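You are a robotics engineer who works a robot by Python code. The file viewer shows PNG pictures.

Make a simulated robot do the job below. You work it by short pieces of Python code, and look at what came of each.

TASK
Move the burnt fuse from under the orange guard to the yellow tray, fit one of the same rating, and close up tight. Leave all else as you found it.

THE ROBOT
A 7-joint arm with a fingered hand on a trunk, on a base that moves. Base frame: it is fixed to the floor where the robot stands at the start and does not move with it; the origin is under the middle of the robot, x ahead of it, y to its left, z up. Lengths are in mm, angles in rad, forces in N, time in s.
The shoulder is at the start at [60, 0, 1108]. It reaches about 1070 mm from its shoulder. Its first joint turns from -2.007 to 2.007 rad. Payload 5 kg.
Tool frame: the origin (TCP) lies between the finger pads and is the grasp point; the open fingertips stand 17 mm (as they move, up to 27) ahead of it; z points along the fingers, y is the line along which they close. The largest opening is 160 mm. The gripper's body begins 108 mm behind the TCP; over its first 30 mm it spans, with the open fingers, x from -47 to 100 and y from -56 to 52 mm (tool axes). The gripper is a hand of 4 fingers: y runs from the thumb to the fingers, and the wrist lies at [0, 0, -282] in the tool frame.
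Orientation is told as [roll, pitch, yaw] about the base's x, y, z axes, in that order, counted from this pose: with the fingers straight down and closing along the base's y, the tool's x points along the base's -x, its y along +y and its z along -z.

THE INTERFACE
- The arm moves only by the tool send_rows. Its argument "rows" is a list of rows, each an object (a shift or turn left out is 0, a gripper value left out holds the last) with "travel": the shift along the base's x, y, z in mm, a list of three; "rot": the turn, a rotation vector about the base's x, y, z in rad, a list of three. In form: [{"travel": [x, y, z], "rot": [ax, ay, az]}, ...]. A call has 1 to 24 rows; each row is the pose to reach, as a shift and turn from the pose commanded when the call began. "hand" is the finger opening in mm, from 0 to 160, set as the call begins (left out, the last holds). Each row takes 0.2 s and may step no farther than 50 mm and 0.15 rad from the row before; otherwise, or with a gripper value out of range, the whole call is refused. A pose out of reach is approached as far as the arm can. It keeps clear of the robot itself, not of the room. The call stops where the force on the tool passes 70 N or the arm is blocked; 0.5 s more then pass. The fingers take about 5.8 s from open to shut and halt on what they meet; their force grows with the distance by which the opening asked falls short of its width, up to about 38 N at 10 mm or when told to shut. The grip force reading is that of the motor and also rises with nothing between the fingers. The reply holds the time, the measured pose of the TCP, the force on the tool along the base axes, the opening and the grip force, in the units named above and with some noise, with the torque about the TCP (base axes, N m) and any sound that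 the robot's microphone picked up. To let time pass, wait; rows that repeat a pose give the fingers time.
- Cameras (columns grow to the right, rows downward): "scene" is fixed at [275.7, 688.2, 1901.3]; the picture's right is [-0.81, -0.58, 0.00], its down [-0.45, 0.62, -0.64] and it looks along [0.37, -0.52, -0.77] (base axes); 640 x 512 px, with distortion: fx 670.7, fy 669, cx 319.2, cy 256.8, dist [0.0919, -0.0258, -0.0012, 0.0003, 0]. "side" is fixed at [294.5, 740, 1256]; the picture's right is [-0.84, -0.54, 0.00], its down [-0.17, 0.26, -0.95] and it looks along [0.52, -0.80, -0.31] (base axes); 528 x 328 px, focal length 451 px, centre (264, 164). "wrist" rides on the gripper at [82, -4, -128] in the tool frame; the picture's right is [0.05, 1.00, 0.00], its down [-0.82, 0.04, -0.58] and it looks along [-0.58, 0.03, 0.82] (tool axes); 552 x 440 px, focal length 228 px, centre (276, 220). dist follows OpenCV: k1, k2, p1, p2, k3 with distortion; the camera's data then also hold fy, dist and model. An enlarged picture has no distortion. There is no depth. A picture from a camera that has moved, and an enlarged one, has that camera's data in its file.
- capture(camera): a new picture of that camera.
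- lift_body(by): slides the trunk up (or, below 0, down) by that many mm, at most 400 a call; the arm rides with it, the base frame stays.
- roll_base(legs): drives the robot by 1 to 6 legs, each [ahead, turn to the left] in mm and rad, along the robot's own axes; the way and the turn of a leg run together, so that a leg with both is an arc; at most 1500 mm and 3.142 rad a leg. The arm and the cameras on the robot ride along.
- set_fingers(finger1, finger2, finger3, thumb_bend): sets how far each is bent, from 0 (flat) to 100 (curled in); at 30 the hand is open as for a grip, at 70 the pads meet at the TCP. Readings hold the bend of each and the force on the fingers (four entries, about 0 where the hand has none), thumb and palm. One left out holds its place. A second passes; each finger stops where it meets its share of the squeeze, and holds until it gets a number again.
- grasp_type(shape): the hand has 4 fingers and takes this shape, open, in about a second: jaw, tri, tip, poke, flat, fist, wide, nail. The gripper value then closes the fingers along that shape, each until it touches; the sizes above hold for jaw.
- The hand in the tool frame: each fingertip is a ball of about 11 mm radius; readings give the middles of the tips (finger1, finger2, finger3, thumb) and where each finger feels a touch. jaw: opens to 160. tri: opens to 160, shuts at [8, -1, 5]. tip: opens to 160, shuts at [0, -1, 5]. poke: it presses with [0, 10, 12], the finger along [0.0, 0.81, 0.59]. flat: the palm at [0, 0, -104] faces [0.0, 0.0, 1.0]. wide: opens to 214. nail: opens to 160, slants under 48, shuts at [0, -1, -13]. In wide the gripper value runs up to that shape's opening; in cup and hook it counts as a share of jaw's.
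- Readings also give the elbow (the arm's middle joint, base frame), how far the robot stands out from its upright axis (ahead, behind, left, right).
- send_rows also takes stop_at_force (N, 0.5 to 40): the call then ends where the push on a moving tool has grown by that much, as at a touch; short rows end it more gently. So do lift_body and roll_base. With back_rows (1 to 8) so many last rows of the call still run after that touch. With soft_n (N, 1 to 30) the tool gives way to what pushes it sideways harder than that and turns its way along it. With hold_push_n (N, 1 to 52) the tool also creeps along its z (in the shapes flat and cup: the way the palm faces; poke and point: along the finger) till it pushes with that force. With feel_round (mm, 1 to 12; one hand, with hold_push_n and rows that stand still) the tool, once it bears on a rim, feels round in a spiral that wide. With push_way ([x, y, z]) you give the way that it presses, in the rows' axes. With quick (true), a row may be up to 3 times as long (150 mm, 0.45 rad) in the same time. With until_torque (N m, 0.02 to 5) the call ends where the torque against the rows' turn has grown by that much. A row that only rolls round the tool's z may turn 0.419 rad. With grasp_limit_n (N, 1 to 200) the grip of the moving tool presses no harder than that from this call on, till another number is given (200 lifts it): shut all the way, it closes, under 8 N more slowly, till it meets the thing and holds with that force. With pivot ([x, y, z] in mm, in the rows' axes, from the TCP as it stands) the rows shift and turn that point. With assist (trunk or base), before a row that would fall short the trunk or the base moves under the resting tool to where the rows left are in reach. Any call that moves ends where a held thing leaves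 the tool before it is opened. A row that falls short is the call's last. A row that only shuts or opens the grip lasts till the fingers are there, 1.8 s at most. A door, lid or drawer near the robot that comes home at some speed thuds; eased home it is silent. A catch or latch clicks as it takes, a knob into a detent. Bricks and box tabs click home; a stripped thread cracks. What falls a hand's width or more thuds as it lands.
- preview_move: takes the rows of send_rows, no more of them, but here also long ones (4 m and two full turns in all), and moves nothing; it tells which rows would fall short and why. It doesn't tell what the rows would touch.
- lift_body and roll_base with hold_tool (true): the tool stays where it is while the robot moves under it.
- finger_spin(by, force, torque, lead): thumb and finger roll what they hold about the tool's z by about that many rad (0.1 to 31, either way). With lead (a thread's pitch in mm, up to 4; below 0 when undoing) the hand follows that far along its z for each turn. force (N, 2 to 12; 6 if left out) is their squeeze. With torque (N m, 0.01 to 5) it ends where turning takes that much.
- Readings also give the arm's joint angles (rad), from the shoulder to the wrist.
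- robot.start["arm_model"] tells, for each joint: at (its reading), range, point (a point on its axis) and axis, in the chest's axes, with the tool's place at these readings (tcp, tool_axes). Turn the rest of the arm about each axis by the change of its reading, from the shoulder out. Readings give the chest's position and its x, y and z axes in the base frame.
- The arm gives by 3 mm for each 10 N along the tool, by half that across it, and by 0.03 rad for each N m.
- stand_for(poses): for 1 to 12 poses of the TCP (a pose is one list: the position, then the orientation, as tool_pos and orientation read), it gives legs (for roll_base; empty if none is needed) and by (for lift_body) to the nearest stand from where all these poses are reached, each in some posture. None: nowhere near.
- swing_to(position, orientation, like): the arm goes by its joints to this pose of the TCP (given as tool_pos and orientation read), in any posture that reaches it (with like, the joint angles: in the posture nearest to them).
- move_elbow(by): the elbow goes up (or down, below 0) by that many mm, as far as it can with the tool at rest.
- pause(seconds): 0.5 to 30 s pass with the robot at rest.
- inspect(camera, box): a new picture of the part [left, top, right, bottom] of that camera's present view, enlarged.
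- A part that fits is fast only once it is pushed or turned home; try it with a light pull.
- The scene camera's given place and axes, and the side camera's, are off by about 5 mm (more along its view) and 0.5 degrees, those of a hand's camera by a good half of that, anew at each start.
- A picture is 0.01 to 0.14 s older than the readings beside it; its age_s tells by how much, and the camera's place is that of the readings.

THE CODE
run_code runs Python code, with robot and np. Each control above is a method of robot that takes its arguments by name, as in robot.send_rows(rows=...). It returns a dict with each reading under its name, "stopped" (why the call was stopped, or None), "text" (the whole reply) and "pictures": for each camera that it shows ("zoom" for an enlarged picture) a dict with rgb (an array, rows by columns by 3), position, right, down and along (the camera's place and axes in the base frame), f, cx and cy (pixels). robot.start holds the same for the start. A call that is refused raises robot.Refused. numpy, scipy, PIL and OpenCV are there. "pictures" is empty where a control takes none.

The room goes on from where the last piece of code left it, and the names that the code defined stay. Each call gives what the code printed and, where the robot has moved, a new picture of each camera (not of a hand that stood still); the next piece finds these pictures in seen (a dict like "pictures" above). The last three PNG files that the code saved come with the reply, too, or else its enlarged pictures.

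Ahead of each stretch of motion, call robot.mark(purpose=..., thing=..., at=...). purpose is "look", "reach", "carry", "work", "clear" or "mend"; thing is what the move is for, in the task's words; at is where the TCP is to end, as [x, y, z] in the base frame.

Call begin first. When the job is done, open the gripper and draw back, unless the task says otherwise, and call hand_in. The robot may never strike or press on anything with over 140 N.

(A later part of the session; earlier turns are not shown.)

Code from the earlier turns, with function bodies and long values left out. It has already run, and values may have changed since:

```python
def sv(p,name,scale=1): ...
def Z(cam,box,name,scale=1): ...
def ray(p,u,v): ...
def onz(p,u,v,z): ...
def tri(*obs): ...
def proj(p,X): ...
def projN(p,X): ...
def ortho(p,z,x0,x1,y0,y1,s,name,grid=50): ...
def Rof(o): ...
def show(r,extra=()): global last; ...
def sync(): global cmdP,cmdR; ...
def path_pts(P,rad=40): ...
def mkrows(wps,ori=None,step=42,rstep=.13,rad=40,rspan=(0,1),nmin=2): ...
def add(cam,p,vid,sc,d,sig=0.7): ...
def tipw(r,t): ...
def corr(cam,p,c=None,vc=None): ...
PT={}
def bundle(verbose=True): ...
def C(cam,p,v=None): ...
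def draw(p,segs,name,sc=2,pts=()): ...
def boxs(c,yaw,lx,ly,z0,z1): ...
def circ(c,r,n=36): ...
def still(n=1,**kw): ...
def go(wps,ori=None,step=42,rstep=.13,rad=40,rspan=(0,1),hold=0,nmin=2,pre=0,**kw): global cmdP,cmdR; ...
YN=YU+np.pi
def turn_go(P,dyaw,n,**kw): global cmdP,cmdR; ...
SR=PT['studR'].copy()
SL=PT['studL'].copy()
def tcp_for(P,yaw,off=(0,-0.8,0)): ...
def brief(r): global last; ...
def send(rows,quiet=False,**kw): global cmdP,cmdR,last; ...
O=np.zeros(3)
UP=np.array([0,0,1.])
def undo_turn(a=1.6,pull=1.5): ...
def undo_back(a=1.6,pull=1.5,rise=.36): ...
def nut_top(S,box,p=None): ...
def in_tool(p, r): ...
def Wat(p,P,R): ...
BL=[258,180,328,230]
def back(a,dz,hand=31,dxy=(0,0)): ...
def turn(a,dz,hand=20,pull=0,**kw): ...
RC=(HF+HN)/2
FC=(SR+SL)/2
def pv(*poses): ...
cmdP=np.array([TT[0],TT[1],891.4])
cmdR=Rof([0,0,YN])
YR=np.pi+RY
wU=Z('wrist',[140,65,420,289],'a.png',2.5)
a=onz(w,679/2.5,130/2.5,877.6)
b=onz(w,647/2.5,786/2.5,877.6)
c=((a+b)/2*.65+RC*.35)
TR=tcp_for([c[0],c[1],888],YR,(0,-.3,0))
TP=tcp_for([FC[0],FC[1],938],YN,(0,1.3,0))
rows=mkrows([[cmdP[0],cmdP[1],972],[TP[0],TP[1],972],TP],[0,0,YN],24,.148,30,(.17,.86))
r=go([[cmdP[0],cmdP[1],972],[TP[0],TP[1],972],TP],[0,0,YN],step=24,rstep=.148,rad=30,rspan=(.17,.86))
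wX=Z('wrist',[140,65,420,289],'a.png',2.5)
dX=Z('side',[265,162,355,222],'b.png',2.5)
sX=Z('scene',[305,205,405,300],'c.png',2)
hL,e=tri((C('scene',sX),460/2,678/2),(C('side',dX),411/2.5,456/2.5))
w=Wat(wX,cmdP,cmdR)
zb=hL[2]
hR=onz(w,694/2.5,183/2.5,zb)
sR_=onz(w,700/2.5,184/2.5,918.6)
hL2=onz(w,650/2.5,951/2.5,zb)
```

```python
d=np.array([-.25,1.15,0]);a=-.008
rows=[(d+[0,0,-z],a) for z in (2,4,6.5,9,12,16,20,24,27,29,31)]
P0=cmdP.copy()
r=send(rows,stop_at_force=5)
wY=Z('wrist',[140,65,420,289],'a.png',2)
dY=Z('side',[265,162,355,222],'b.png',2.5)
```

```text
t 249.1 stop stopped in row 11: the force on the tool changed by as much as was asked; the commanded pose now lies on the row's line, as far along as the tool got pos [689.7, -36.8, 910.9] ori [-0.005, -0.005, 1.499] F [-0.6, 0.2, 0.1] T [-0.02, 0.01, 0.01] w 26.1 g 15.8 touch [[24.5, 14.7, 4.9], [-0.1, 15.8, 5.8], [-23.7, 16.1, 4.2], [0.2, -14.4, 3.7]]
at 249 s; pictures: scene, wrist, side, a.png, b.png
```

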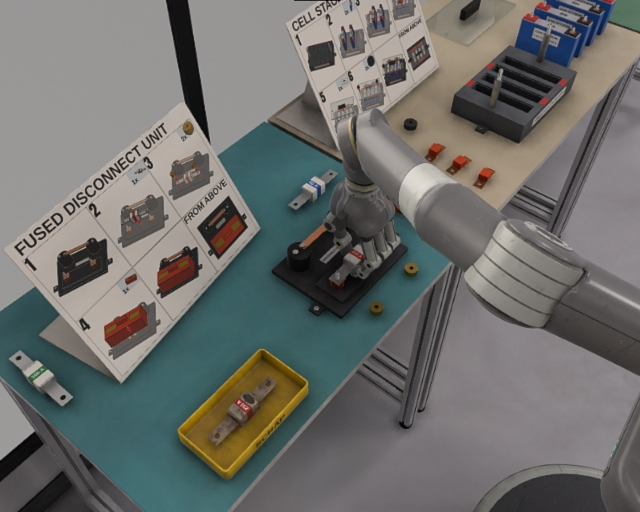

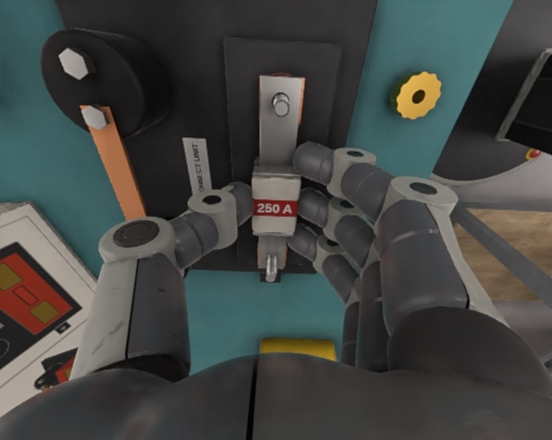

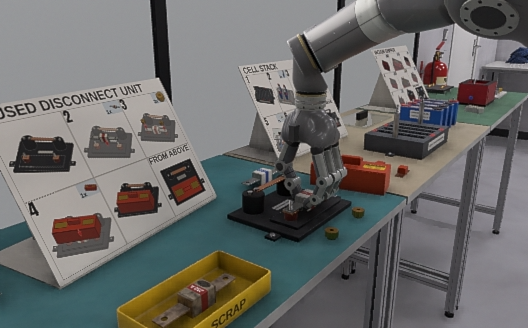

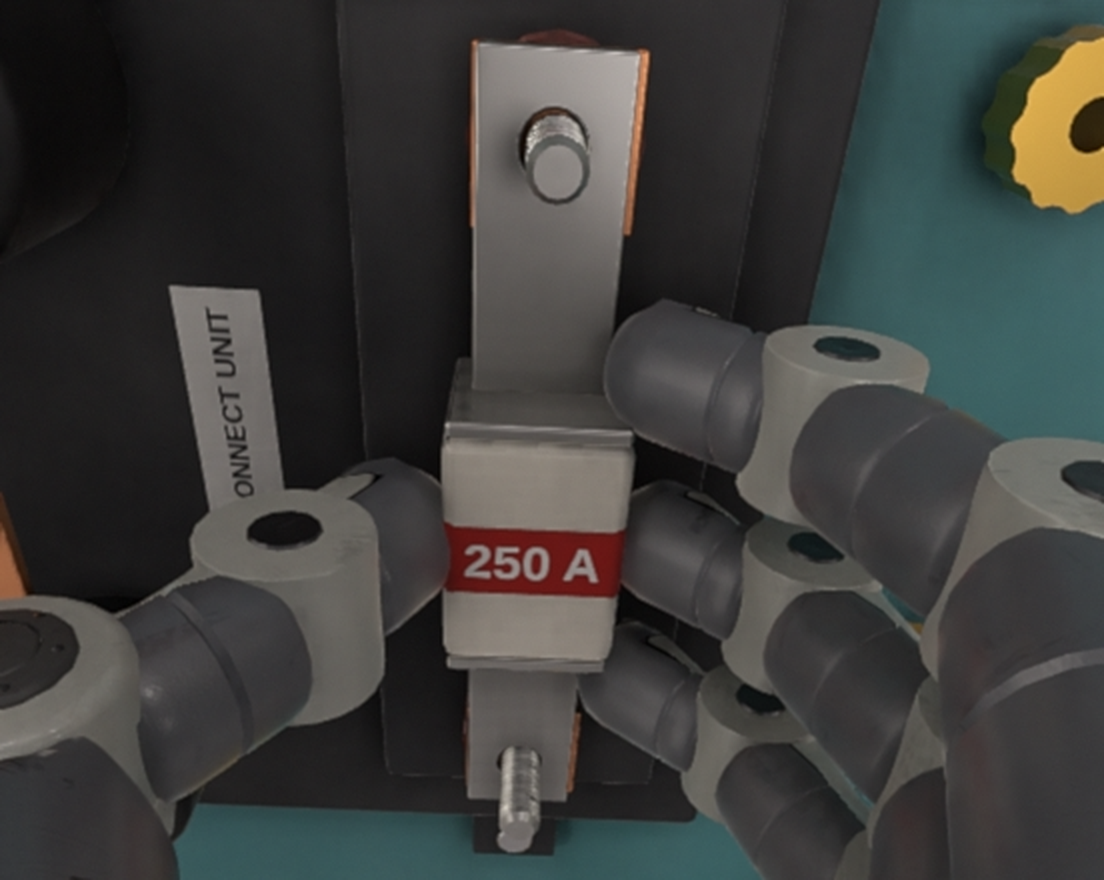

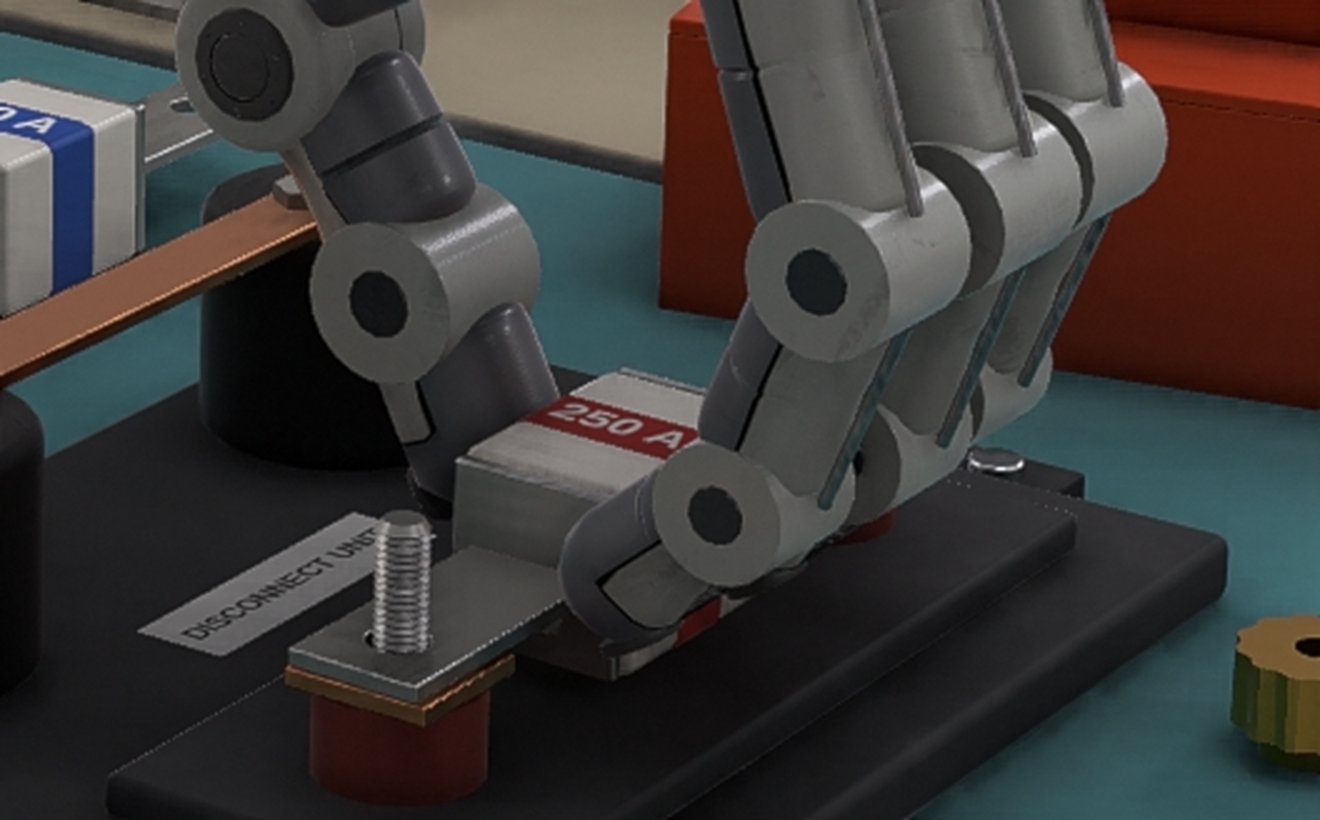

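```python
cmdP=P0+d;cmdP[2]=910.3;cmdR=Rof([0,0,YN+a])
sZ=Z('scene',[355,250,435,325],'a.png',2)
dZ=Z('side',[312,200,382,245],'b.png',2)
robot.mark(purpose='clear',thing='250 A spare fuse',at=[682,-32,962])
r=go([[cmdP[0],cmdP[1],945],[682,-32,962]],pre=1,hand=42,step=20,rad=12)
dY=Z('side',[265,172,355,232],'c.png',2.5)
```

```text
t 251.6 stop None pos [682.9, -30.6, 962.8] ori [-0.008, -0.002, 1.498] F [0.5, -0.4, -0.1] T [-0.03, -0.01, 0.01] w 42.4 g 0.0
  tips [[29.7, 30.9, 6.7], [-0.2, 31.5, 6.4], [-29.7, 30.8, 5.4], [0.1, -32.9, 3.9]] ff [0.0, 0.0, 0.0, 0.0, 0.0, 0.0] q [-0.621, 0.942, -1.148, 1.454, 0.421, 1.552, 2.161]
   joints allow a turn about the tool's z of [1.745, -5.934]
at 252 s; pictures: scene, wrist, side, a.png, b.png, c.png
```

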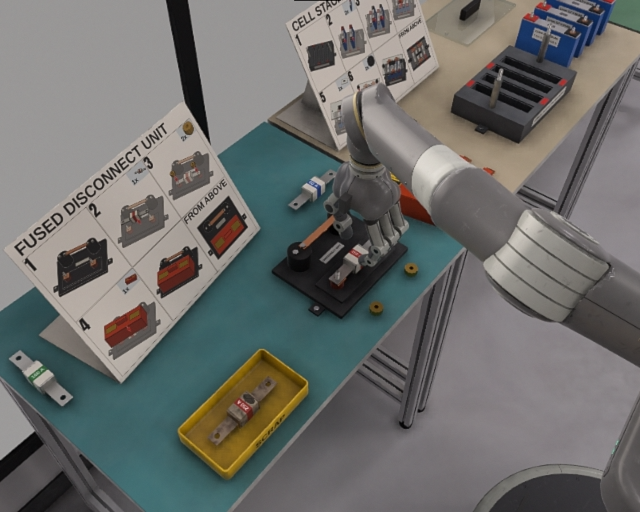

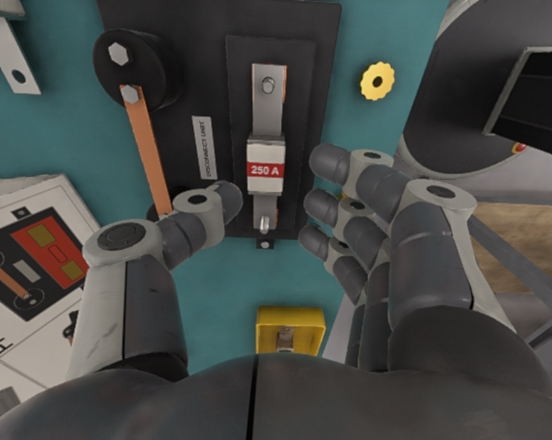

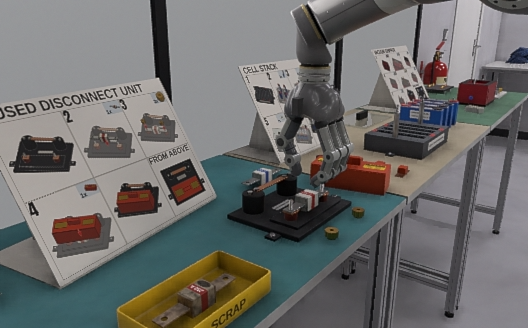

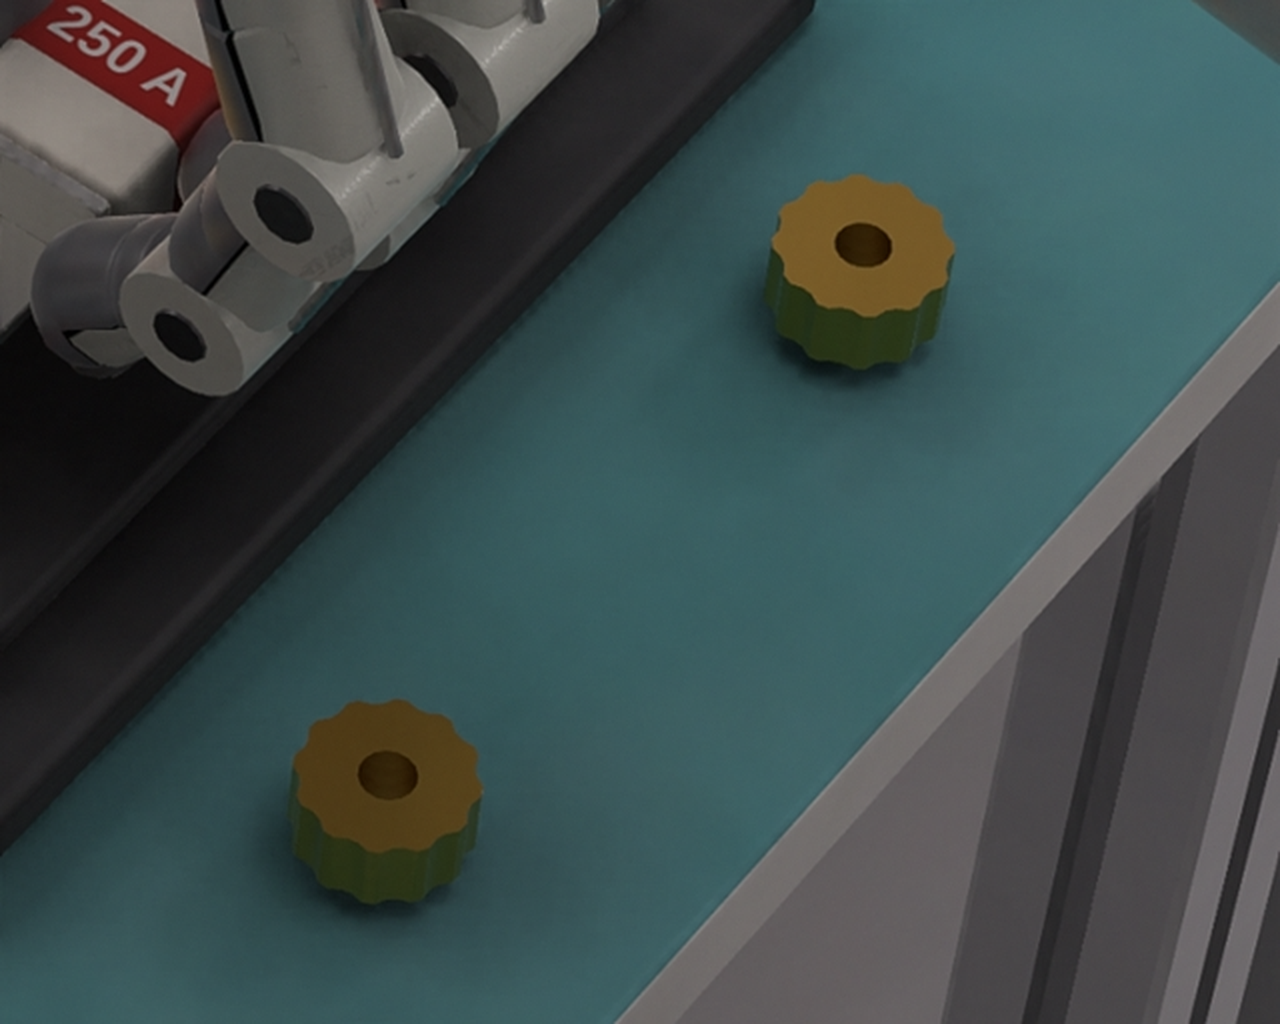

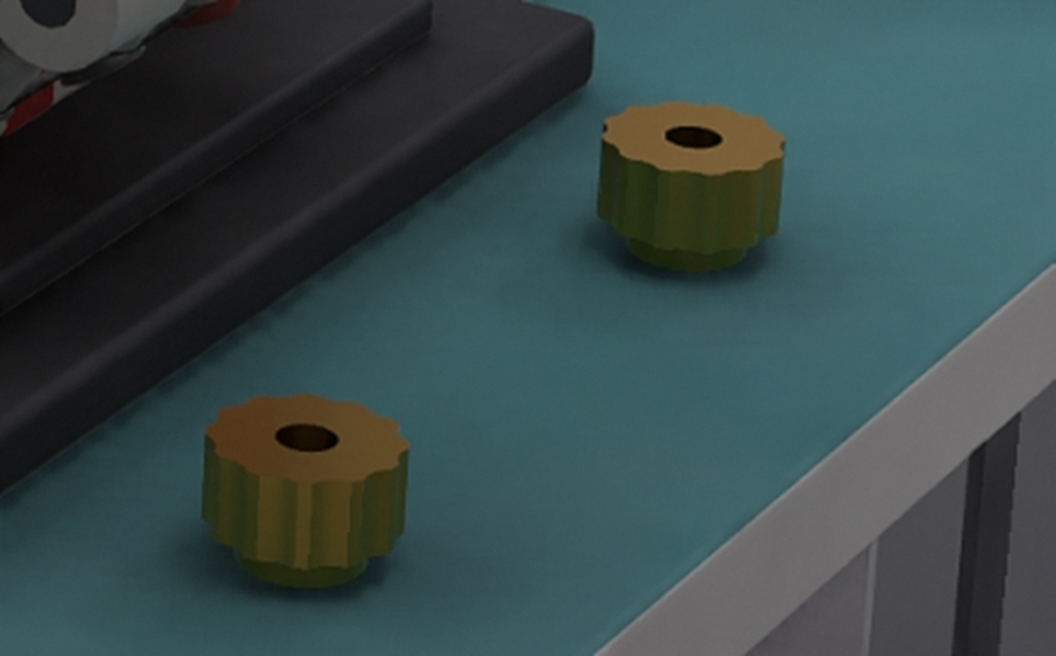

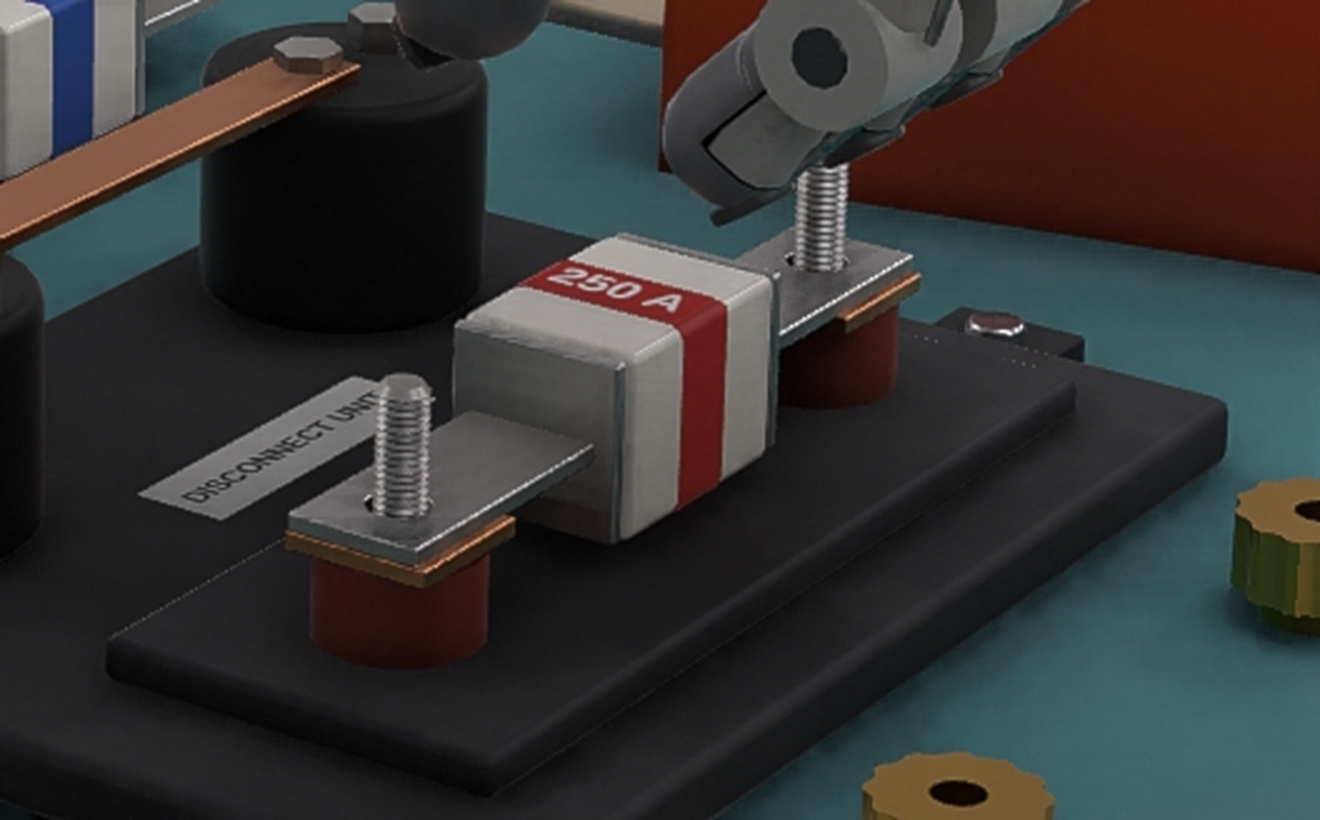

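```python
s,d_=C('scene',sZ),C('side',dZ)
NLm,e1=tri((s,388/2,775/2),(d_,307/2,437/2));NRm,e2=tri((s,863/2,245/2),(d_,693/2,137/2));print(NLm,e1,NRm,e2)
YK=2.3
TK=tcp_for([NLm[0],NLm[1],879.5],YK,(0,-.6,0));print(TK)
robot.mark(purpose='reach',thing='left nut of the fuse',at=TK.tolist())
show(robot.grasp_type(shape='tip'))
r=go([[TK[0],TK[1],958],[TK[0],TK[1],903]],[0,0,YK],hand=36,nmin=22,rad=25,rspan=(0,.75))
wa=Z('wrist',[210,140,340,244],'a.png',2)
print(proj(Wat(wa,cmdP,cmdR),NLm)*2)
```

```text
[604.5  23.5 878.3] [0.2, 0.2] [598.7 -95.6 877.9] [0.3, 0.3]
[604.053  23.1   879.5  ]
t 252.4 stop None pos [682.9, -31.1, 962.3] ori [-0.004, -0.004, 1.5] F [0.1, -1.0, 1.0] T [-0.04, 0.02, 0.02] w 160.0 g 0.1
  tips [[29.5, 119.4, -9.3], [0.3, 89.7, 7.1], [-30.0, 120.6, -11.4], [0.1, -89.0, 5.4]] ff [0.1, 0.0, 0.0, 0.1, 0.1, 0.0] q [-0.62, 0.944, -1.147, 1.452, 0.421, 1.552, 2.161]
t 257.2 stop None pos [605.0, 22.3, 904.0] ori [0.0, -0.004, 2.299] F [0.1, -0.5, -0.8] T [0.0, -0.02, -0.01] w 35.8 g 0.0
  tips [[30.0, 125.9, -14.9], [0.5, 27.9, 7.6], [-30.0, 124.0, -13.3], [0.0, -30.9, 3.5]] ff [0.0, 0.1, 0.0, 0.0, 0.1, 0.0] q [-0.75, 0.763, -0.965, 1.789, 0.421, 1.176, 1.574]
   joints allow a turn about the tool's z of [2.618, -5.585]
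[535.633 409.854]
at 257 s; pictures: scene, wrist, side, a.png
```

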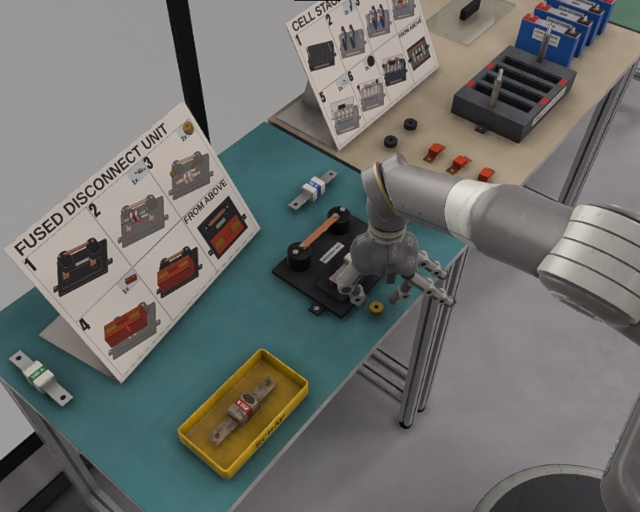

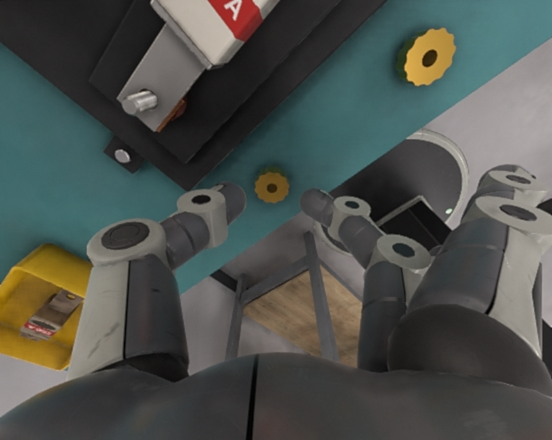

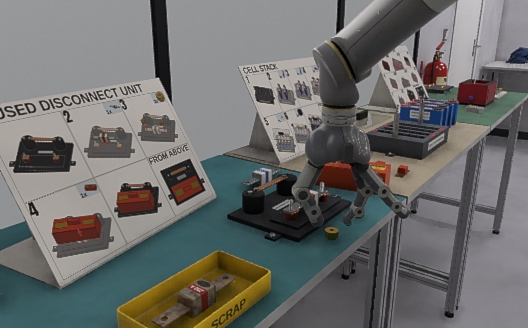

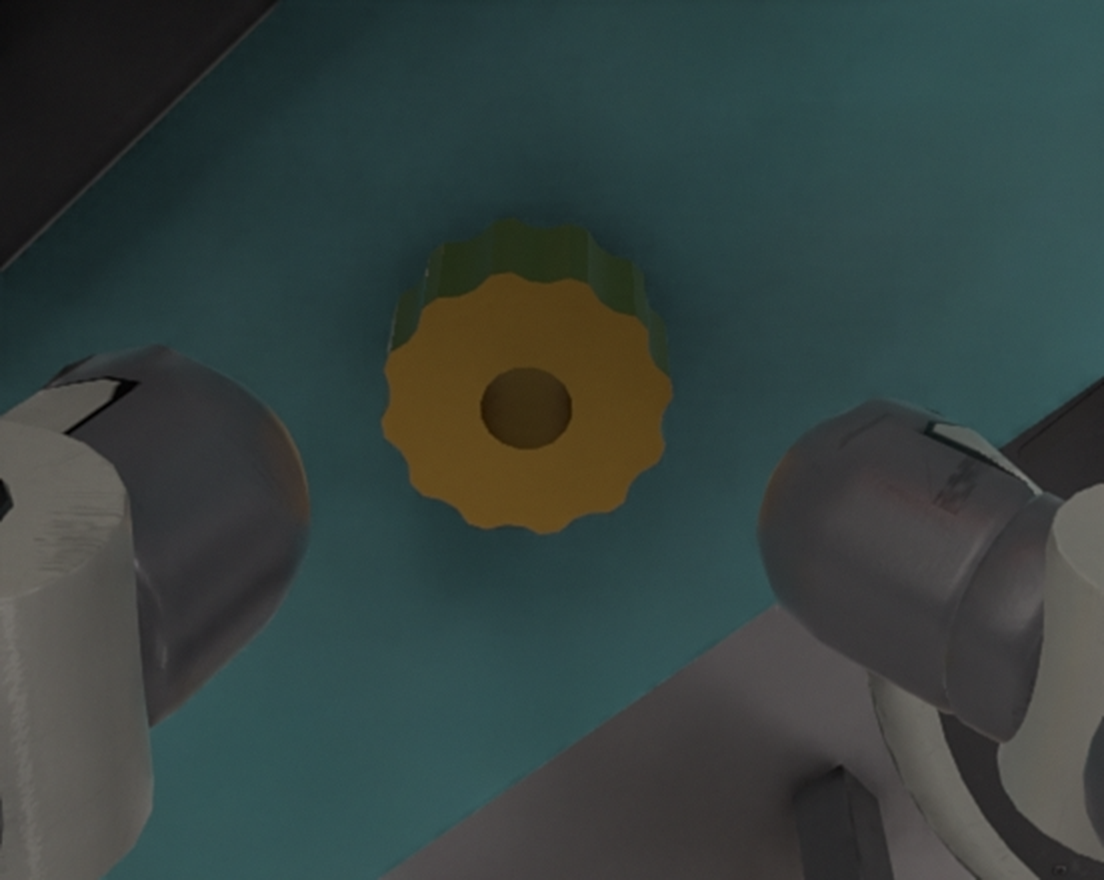

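```python
TK=TK+[.45,.4,-.2]
r=go([TK],step=11,hand=32)
wb=Z('wrist',[210,140,340,244],'d.png',1)
r=send([(O,0)],hand=19)
robot.mark(purpose='carry',thing='left nut of the fuse',at=[SL[0],SL[1],923])
TS=tcp_for([SL[0],SL[1],941],YK,(0,-.6,0))
r=go([[TK[0],TK[1],955],[TS[0],TS[1],955],TS],step=24,rad=25)
wb=Z('wrist',[210,140,340,244],'a.png',2)
db=Z('side',[268,180,316,222],'b.png',2)
sb=Z('scene',[310,245,370,300],'c.png',1.5)
```

```text
t 258.5 stop None pos [605.1, 23.5, 878.6] ori [0.0, -0.003, 2.299] F [0.2, 0.6, 0.4] T [0.02, 0.01, -0.02] w 32.3 g 0.0
  tips [[30.4, 120.6, -10.7], [0.2, 26.8, 5.9], [-30.1, 121.7, -12.1], [-0.5, -27.6, 4.0]] ff [0.1, 0.0, 0.0, 0.0, 0.0, 0.1] q [-0.731, 0.798, -0.935, 1.796, 0.469, 1.133, 1.567]
   joints allow a turn about the tool's z of [2.443, -5.76]
t 259.6 stop None pos [605.2, 23.6, 878.4] ori [0.0, -0.003, 2.299] F [0.05, 0.06, 0.28] T [0.0, -0.03, -0.01] w 24.3 g 21.1 touch [None, [0.0, 11.7, 5.0], None, [-0.9, -13.3, 3.0]] 
t 261.8 stop None pos [693.2, 23.1, 940.3] ori [0.002, -0.004, 2.299] F [-0.4, -0.8, -0.5] T [-0.03, 0.02, 0.03] w 22.7 g 14.3
  tips [[29.3, 96.7, 5.0], [0.2, 19.6, 5.9], [-29.7, 105.2, 1.7], [0.0, -22.9, 3.3]] ff [0.0, 11.6, 0.1, 0.0, 11.6, 0.0] q [-0.592, 0.88, -0.922, 1.415, 0.311, 1.428, 1.592]
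   touch [None, [0.9, 12.3, 5.5], None, [-1.7, -12.8, 3.6]]
   joints allow a turn about the tool's z of [2.443, -5.411]
at 262 s; pictures: scene, wrist, side, a.png, b.png, c.png
```

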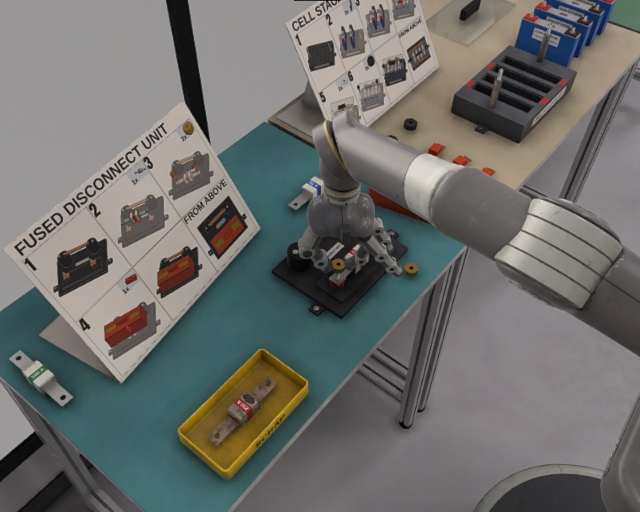

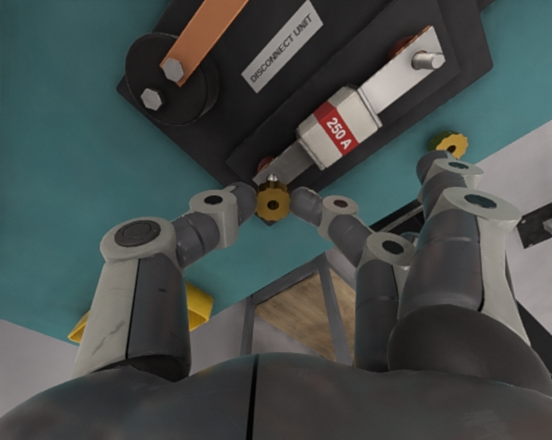

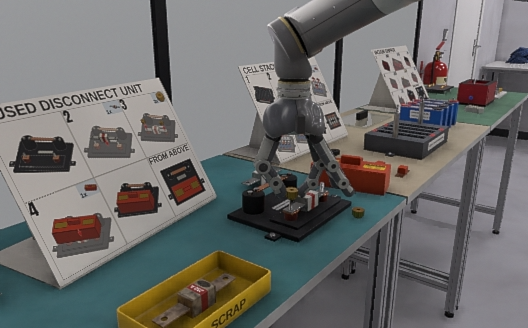

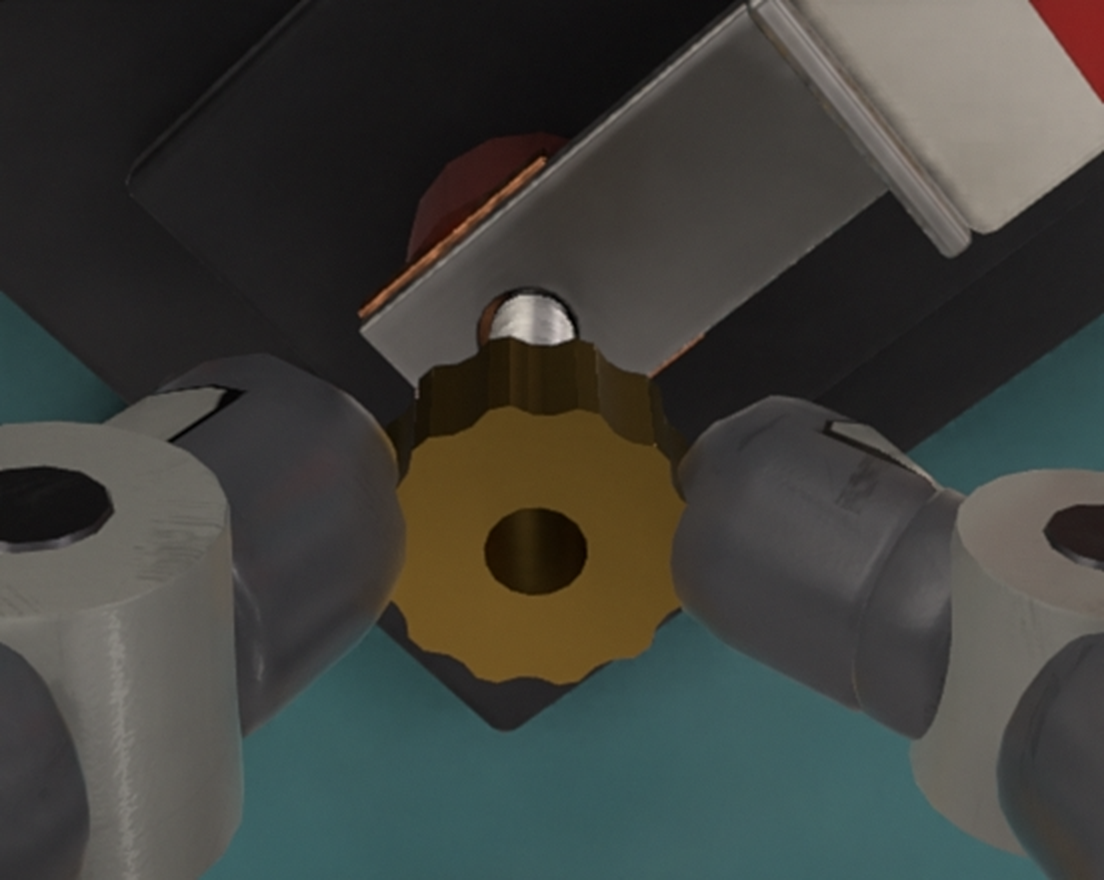

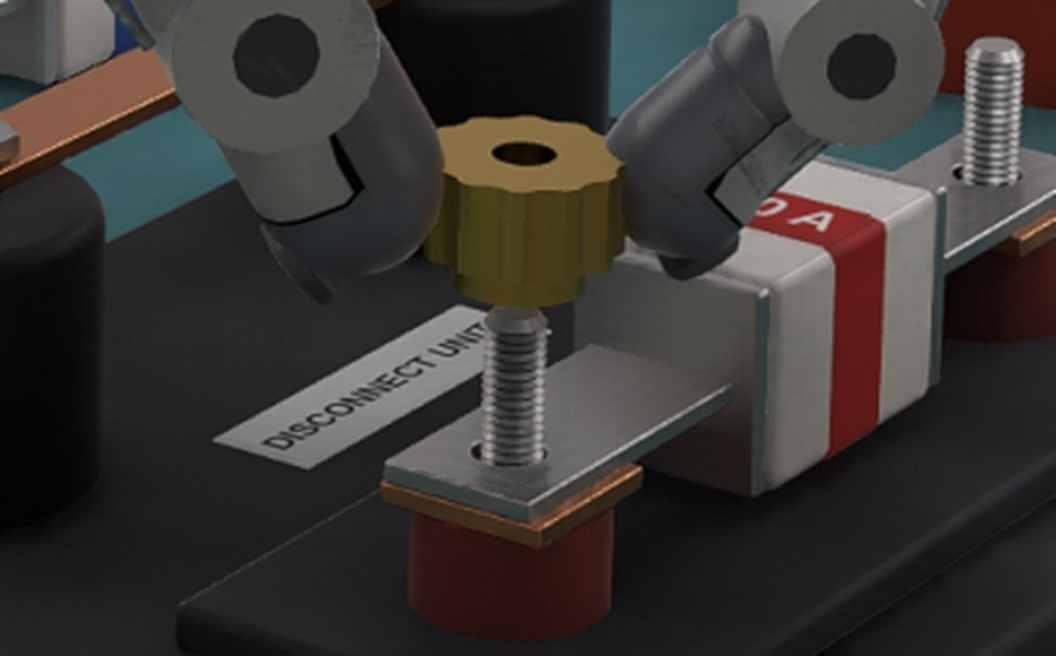

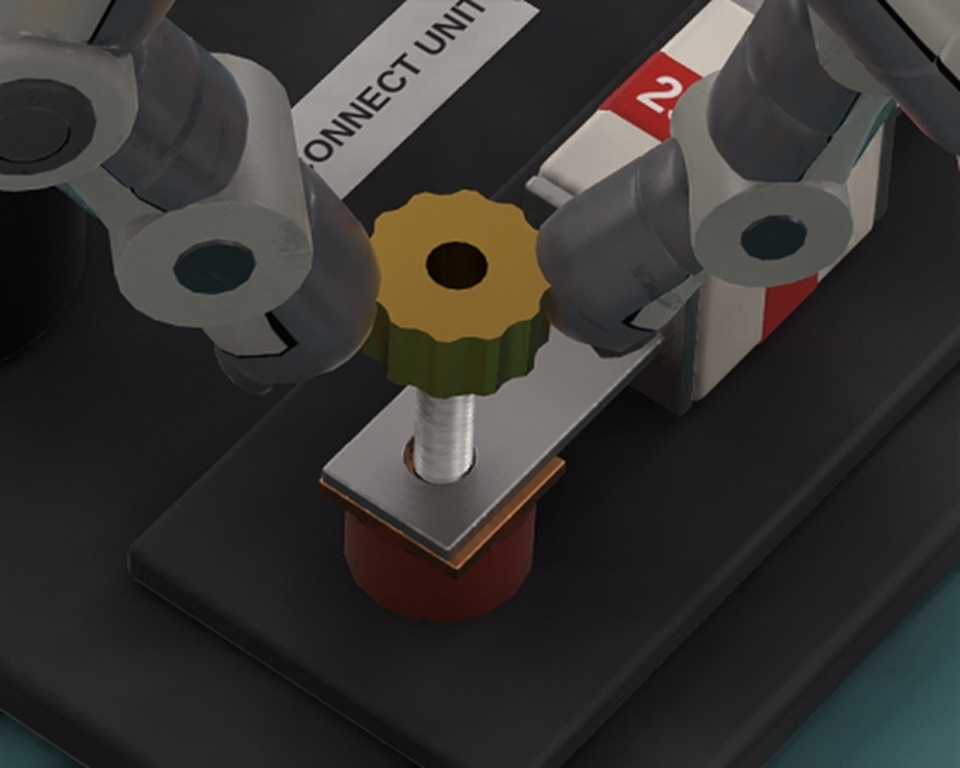

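```python
n_,e=tri((C('scene',sb),457/1.5,265/1.5),(C('side',db),524/2,153/2));print(n_,e,n_-SL)
dd=np.r_[(SL-n_)[:2],0];assert np.linalg.norm(dd)<2
P0=cmdP.copy();offz=P0[2]-n_[2]
r=send([(dd+[0,0,-z],0) for z in (1.5,3.5,5.5,8,11,14,16,17.5,19,20)],stop_at_force=4)
dc=Z('side',BL,'b.png',2);print(nut_top(SL,BL,dc),offz)
wc=Z('wrist',[210,140,340,244],'a.png',1.5)
```

```text
[693.4  22.  939.8] [0.1, 0.1] [-0.069 -0.829 21.179]
t 264.1 stop None pos [693.4, 23.6, 921.2] ori [0.0, -0.003, 2.299] F [0.3, -0.1, 2.0] T [0.0, 0.0, -0.03] w 22.8 g 13.7 touch [None, [1.0, 11.9, 6.1], None, [-1.2, -12.5, 2.7]] 
921.9794117647268 1.2000000000000455
at 264 s; pictures: scene, wrist, side, b.png, a.png
```

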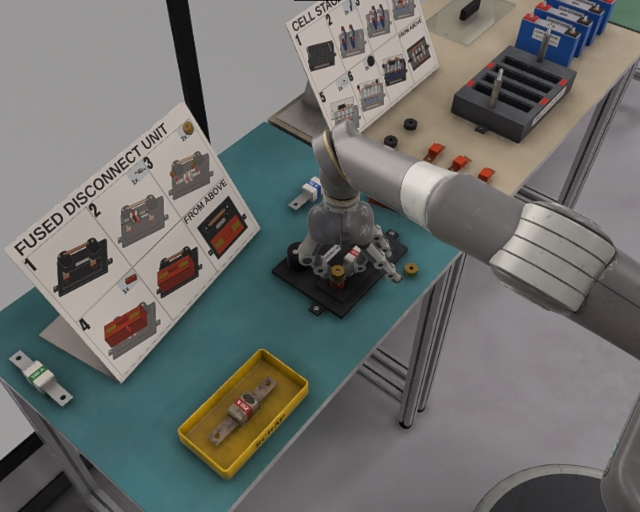

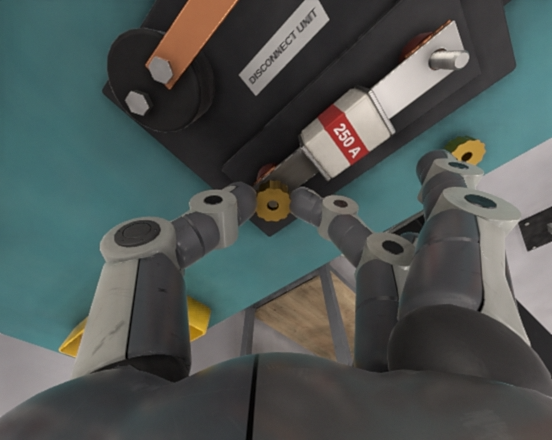

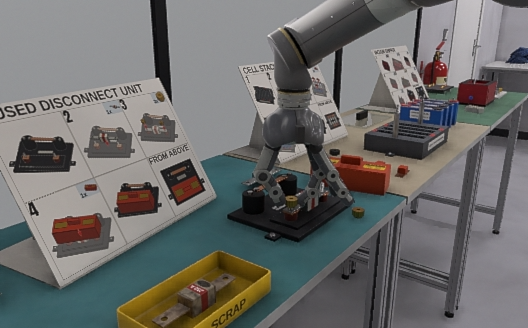

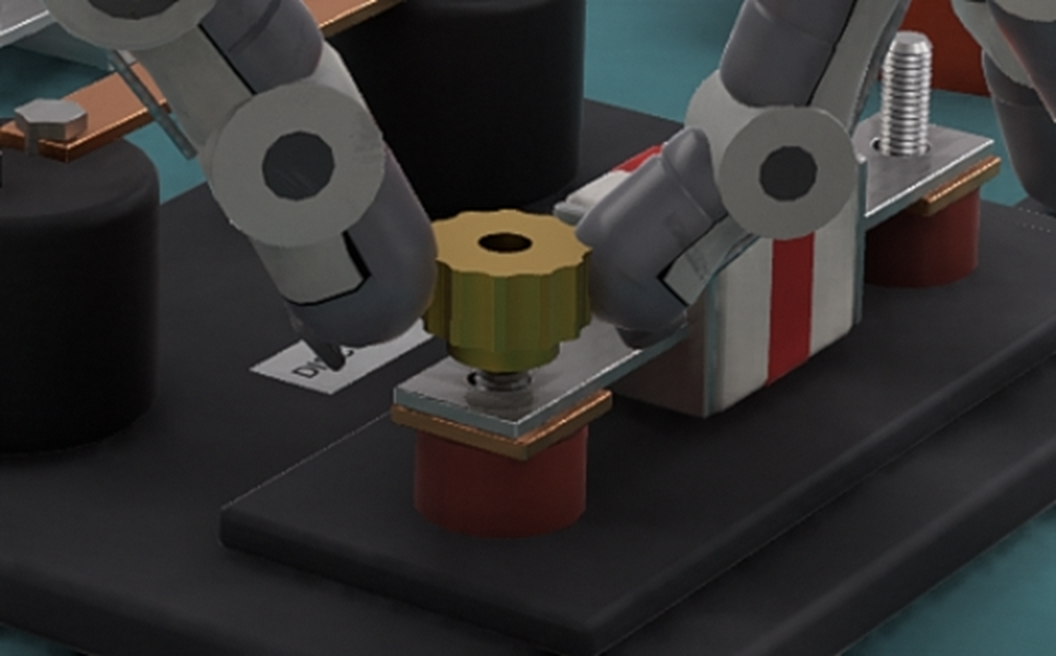

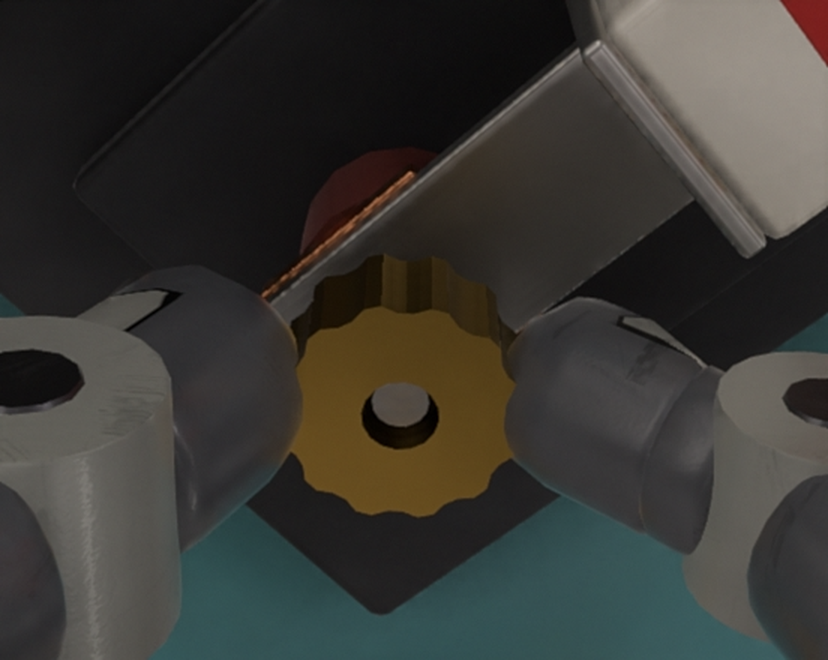

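```python
robot.mark(purpose='work',thing='left nut of the fuse',at=[SL[0],SL[1],919])
r=send([(UP*-.3*k/4,-1.53*k/4) for k in range(1,5)]);totL=1.53
tgt=np.array([693.2,23.2])
r=brief(back(1.57,1.9,dxy=tgt-cmdP[:2]));h=nut_top(SL,BL);print(h,cmdP);h0=h
r=turn(-1.57,-.31);totL+=1.57
r=brief(back(1.57,.06));h=nut_top(SL,BL);print(h,cmdP);h0=h
dc=Z('side',BL,'b.png',2)
wc=Z('wrist',[210,140,340,244],'a.png',1.5)
```

```text
t 265.3 stop None pos [692.9, 24.1, 920.7] ori [-0.005, -0.002, 0.771] F [-2.5, 2.3, 3.0] T [0.02, 0.04, 0.06] w 22.7 g 14.1 touch [None, [0.5, 11.2, 6.4], None, [-1.6, -13.8, 3.3]] 
t 267.8 stop None pos [693.7, 23.6, 921.5] ori [0.0, 0.001, 2.34] F [-0.6, 0.6, 0.4] T [-0.02, 0.0, 0.03] w 32.2 g 0.1 touch None 
921.6705882353153 [693.2  23.2 922.6]
t 269.7 stop None pos [693.0, 23.8, 920.8] ori [0.0, 0.001, 0.758] F [-2.5, 0.4, -0.6] T [0.02, 0.03, 0.03] w 22.9 g 11.2 touch [None, [-0.5, 13.4, 5.8], None, [0.2, -12.0, 3.1]] 
t 271.9 stop None pos [693.4, 23.8, 921.5] ori [-0.001, -0.003, 2.35] F [0.3, 0.4, -0.8] T [-0.03, 0.0, -0.03] w 31.3 g 0.1 touch None 
921.3470588235509 [693.2   23.2  922.35]
at 272 s; pictures: scene, wrist, side, b.png, a.png
```

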